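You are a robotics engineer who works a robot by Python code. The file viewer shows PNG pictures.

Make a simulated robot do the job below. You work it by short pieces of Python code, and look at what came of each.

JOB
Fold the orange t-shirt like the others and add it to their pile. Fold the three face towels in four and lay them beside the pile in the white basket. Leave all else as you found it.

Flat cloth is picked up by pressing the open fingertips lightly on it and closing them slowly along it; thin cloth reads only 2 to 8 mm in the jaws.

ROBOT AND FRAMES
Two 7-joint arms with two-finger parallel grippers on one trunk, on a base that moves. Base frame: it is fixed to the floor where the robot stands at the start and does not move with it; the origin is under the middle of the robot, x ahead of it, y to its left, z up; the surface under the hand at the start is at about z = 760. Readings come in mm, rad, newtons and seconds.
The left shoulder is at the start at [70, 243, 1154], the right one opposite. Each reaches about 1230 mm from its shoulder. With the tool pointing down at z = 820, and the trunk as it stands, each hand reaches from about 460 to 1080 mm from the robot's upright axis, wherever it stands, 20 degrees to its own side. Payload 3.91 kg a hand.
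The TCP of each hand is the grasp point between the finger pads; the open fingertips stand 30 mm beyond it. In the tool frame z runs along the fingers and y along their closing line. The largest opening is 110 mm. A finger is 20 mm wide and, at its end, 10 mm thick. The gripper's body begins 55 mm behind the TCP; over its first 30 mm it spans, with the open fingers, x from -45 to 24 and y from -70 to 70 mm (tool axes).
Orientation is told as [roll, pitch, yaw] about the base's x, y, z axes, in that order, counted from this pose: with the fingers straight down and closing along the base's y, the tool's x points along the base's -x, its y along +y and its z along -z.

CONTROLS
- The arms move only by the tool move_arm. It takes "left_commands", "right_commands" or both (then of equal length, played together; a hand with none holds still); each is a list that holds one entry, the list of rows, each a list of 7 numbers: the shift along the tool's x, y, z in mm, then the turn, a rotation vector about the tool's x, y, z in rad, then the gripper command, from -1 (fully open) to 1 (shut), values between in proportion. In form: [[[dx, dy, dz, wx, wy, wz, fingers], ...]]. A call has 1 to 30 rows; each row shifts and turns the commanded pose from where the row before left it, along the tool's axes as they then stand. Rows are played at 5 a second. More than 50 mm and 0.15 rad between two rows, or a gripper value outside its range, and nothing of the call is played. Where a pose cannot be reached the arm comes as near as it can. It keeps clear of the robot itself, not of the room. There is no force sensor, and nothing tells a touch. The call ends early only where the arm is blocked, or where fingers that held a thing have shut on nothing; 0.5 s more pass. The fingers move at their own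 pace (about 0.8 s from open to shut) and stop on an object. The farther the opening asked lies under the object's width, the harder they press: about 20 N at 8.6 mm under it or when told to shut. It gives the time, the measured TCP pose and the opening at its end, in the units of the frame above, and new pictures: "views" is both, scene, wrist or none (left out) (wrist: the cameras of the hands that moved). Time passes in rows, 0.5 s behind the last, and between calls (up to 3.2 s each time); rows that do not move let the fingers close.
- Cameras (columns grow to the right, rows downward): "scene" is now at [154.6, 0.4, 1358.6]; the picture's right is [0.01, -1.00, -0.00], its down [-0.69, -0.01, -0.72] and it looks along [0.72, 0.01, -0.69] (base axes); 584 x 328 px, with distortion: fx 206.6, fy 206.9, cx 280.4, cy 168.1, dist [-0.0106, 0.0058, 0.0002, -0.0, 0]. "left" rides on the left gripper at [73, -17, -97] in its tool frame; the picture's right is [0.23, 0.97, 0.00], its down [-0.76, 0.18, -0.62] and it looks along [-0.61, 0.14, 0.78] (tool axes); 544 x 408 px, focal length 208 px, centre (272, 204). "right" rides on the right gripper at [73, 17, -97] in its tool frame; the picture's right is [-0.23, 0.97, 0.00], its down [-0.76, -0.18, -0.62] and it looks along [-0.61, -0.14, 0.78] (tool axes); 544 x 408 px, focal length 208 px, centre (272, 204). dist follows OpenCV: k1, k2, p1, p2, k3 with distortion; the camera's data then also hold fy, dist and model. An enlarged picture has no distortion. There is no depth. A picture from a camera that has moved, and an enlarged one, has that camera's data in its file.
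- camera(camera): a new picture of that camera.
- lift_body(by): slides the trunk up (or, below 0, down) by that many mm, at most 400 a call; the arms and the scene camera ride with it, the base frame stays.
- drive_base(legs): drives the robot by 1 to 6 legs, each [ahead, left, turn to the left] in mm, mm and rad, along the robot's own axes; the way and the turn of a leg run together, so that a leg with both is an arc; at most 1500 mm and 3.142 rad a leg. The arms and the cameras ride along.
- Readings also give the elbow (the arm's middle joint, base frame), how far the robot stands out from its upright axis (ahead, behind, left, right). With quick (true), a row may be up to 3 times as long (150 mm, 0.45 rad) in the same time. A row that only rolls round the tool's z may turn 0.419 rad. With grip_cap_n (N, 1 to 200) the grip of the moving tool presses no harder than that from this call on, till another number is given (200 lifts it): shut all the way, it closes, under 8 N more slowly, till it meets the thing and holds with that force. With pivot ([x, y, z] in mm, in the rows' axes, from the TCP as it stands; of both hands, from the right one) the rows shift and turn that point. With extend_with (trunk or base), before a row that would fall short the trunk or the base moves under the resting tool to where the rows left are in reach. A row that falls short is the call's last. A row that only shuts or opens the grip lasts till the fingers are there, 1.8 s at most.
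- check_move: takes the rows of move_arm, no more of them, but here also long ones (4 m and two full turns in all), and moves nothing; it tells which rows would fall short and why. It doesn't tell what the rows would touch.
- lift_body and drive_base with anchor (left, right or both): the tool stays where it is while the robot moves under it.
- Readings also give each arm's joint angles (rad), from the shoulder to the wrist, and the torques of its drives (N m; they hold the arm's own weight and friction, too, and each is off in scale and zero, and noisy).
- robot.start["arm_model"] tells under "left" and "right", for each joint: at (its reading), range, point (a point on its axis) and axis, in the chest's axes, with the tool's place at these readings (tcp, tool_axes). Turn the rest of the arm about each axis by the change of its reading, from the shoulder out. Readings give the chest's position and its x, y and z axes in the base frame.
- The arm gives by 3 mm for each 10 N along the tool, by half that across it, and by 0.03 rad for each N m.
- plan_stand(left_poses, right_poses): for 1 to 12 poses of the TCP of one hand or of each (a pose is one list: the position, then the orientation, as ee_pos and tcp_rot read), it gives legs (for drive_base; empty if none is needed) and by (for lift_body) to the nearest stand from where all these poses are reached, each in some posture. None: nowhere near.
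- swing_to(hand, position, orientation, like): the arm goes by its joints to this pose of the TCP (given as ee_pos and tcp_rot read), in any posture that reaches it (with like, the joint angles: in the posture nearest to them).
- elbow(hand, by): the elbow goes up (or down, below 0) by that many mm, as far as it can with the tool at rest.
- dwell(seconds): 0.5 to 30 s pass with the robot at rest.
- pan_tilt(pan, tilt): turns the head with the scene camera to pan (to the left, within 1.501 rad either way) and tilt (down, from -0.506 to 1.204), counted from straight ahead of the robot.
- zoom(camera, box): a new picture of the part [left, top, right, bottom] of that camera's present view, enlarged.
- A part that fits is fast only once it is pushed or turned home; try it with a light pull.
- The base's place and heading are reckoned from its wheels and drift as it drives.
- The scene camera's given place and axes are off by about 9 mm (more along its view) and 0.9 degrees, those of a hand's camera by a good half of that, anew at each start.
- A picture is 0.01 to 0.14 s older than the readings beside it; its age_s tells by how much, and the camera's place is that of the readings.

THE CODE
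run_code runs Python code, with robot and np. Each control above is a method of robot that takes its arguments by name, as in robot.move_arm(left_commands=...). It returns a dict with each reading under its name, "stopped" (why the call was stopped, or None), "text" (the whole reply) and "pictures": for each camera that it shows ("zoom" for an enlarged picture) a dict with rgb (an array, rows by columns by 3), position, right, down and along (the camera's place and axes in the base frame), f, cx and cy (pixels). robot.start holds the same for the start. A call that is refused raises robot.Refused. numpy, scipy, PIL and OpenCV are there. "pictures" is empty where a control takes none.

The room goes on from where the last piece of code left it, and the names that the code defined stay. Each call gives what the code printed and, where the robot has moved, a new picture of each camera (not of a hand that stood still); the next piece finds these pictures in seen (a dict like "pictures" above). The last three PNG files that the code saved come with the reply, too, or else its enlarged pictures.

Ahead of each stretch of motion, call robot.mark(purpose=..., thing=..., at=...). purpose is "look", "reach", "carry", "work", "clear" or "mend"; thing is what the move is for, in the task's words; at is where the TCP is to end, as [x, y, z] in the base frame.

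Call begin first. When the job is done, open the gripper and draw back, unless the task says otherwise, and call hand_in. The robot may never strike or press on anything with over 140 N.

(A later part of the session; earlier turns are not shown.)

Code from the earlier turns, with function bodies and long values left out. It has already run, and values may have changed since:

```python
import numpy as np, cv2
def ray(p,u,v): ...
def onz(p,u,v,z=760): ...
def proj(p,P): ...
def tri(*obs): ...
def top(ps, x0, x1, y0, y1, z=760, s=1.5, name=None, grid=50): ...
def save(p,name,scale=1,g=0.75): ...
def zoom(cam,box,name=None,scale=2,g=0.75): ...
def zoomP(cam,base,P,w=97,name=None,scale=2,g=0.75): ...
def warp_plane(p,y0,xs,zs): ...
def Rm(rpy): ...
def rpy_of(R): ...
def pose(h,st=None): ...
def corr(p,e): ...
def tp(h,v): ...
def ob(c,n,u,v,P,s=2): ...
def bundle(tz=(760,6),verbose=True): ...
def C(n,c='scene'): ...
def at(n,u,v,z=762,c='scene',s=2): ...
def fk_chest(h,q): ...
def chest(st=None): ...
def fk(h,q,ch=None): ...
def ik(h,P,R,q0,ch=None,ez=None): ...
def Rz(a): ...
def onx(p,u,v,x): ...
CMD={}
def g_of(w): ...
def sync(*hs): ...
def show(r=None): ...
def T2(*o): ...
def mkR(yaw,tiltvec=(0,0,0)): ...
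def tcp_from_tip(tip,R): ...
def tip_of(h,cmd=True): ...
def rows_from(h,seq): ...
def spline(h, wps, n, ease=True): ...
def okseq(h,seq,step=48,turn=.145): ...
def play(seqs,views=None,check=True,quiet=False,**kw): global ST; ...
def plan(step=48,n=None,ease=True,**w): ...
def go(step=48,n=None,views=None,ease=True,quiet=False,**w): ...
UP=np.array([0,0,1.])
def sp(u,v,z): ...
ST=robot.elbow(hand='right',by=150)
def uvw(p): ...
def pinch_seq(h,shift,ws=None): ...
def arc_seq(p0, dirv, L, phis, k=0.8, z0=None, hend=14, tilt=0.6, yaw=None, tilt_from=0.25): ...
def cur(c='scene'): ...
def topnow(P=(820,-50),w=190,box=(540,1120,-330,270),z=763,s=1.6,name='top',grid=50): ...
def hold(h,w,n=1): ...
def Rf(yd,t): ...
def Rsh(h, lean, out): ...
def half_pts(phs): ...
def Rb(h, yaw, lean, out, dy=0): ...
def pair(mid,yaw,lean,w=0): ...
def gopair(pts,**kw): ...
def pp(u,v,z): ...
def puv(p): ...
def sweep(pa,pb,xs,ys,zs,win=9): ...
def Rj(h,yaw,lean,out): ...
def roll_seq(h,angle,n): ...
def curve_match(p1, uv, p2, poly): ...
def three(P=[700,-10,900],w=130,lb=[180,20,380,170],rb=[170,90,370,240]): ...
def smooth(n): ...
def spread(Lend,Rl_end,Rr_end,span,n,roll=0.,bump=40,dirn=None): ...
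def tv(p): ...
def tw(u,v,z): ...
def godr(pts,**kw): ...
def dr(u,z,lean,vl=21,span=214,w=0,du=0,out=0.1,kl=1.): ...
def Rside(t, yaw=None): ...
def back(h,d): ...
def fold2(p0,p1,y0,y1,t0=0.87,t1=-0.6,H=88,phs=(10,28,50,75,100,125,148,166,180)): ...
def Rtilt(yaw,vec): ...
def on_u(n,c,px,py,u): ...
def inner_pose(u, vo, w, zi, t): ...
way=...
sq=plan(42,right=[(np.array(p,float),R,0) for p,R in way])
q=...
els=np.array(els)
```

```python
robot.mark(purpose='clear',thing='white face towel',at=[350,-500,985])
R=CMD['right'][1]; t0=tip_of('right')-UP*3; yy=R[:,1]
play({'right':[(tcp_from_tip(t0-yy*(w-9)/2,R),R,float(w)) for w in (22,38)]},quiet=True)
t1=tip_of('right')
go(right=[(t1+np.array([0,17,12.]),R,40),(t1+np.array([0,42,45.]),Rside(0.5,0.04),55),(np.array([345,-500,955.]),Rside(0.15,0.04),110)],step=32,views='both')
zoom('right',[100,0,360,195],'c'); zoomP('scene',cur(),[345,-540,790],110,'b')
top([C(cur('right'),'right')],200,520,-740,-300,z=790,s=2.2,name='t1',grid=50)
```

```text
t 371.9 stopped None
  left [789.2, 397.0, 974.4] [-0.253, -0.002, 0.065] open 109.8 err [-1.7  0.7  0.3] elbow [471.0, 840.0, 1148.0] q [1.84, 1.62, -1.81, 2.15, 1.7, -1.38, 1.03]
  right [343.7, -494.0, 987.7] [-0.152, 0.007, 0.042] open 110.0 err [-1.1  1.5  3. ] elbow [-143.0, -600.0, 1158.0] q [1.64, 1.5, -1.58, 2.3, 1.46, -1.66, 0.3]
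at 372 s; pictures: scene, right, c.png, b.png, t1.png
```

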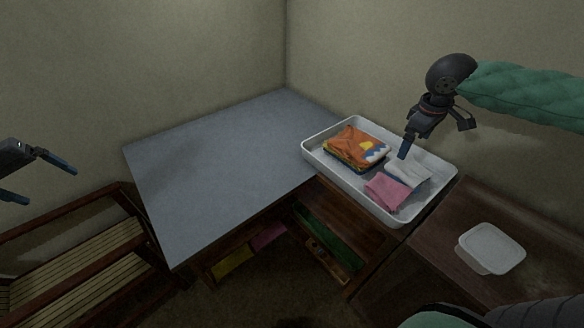

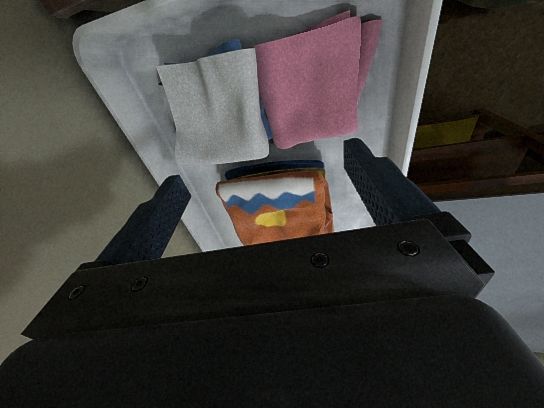

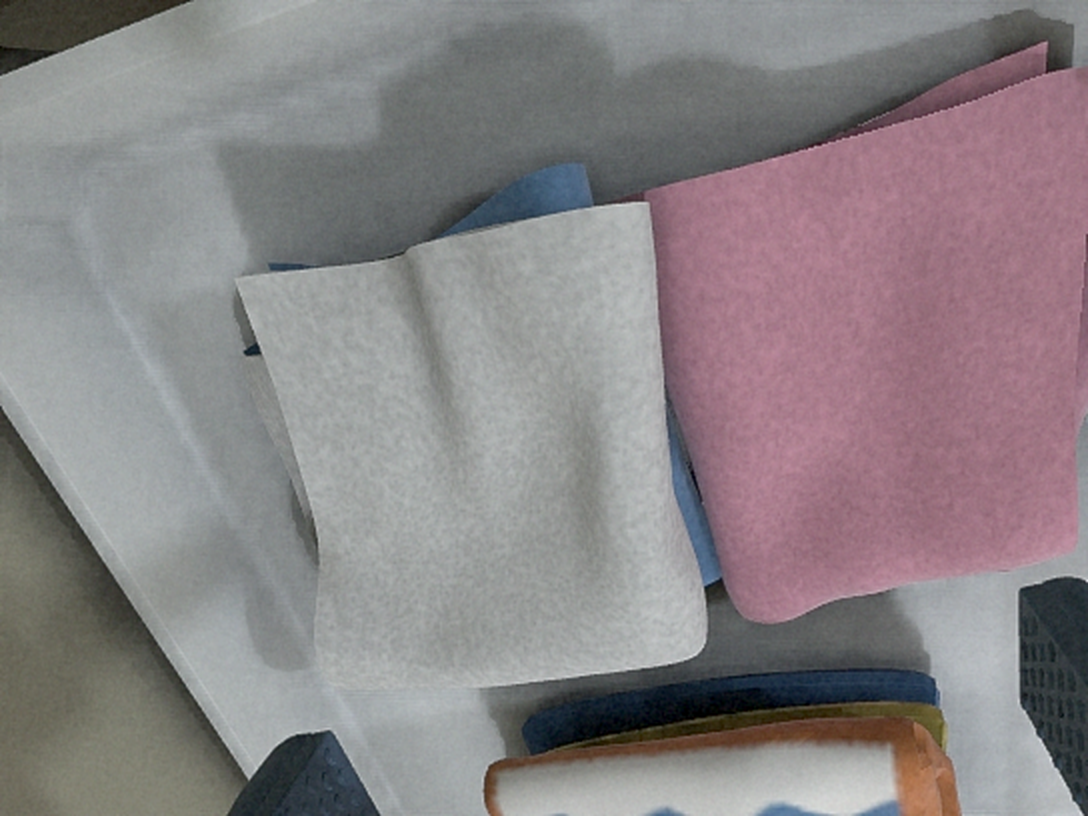

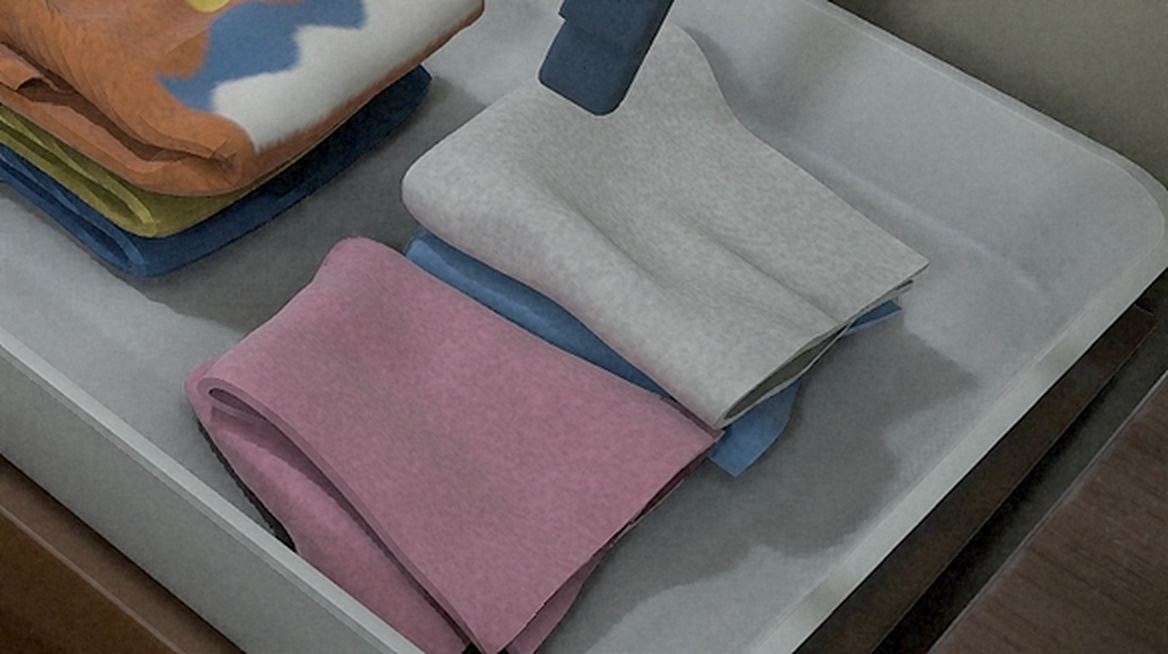

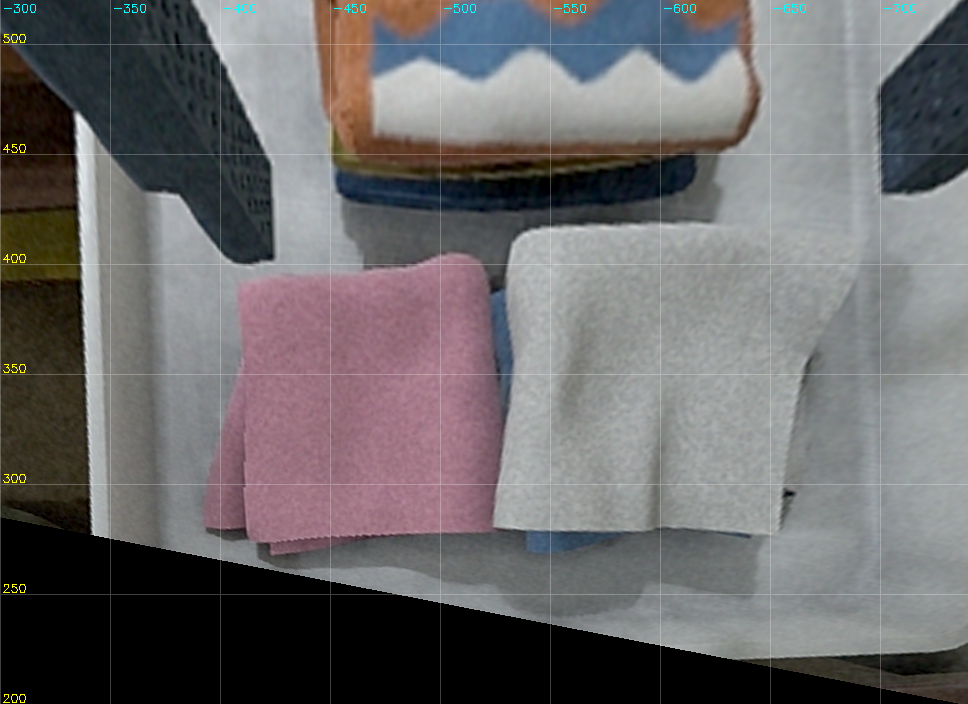

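```python
for nm,b,c_ in [('white near right',(928,263),(237,279)),('white nose near',(718,420),(650,203)),('white far nose',(405,180),(703,650)),('white far right',(685,28),(318,685)),('pink far nose',(350,238),(765,620))]:
    X,r=T2(('b','scene',*b),('c','right',*c_)); print(nm,X.round(),r)
zoomP('scene',cur(),[540,-535,810],90,'b'); zoomP('scene',cur(),[450,-535,800],180,'a'); zoom('right',[200,150,360,270],'c')
```

```text
white near right [ 278. -639.  811.] [0.7, 0.7]
white nose near [ 281. -519.  809.] [0.1, 0.1]
white far nose [ 405. -530.  808.] [0.4, 0.4]
white far right [ 393. -668.  822.] [3.0, 3.0]
pink far nose [ 405. -510.  789.] [0.8, 0.8]
at 372 s; pictures: b.png, a.png, c.png
```

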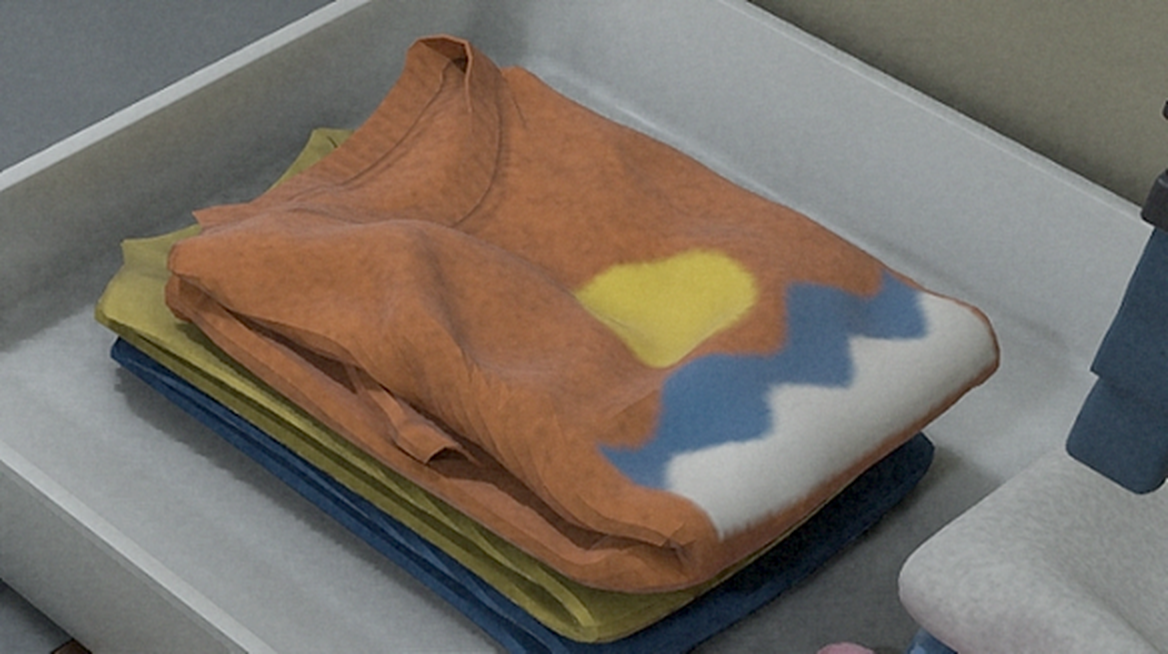

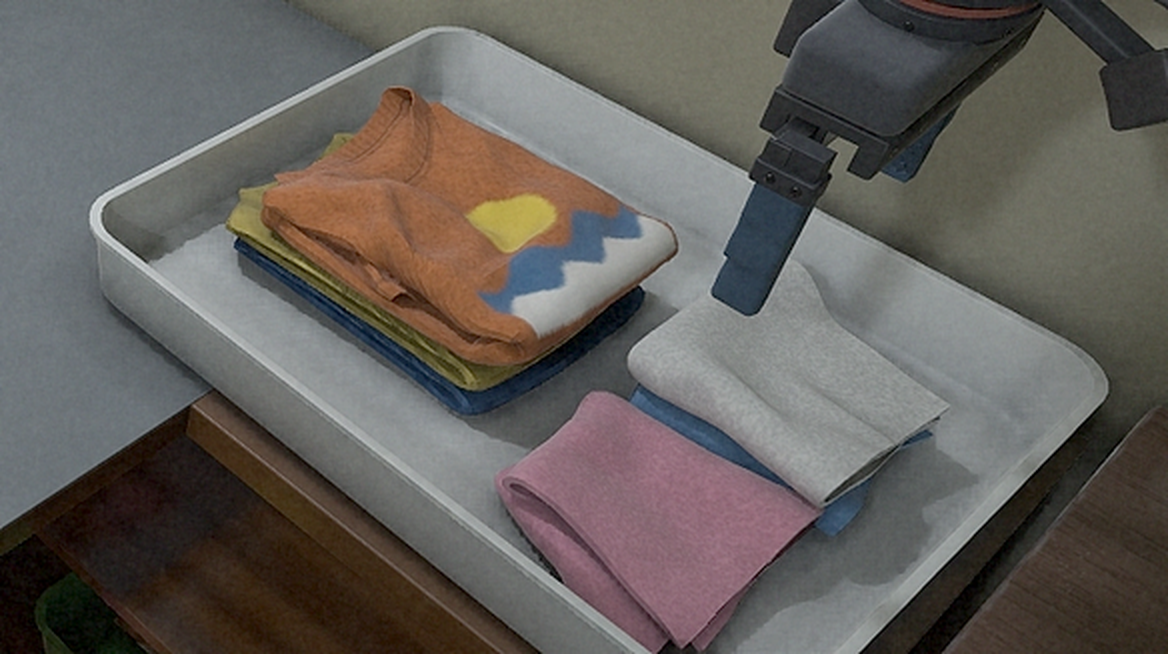

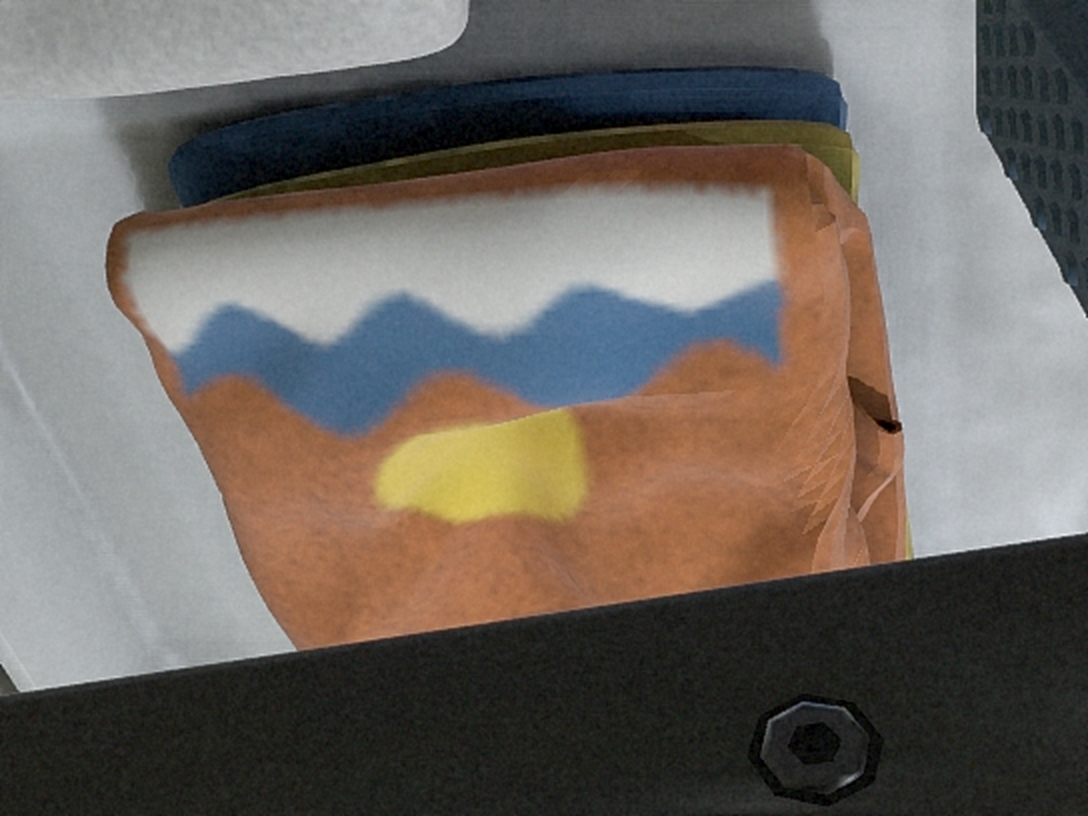

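Request:
hand_in()

```text
Handed in.
```

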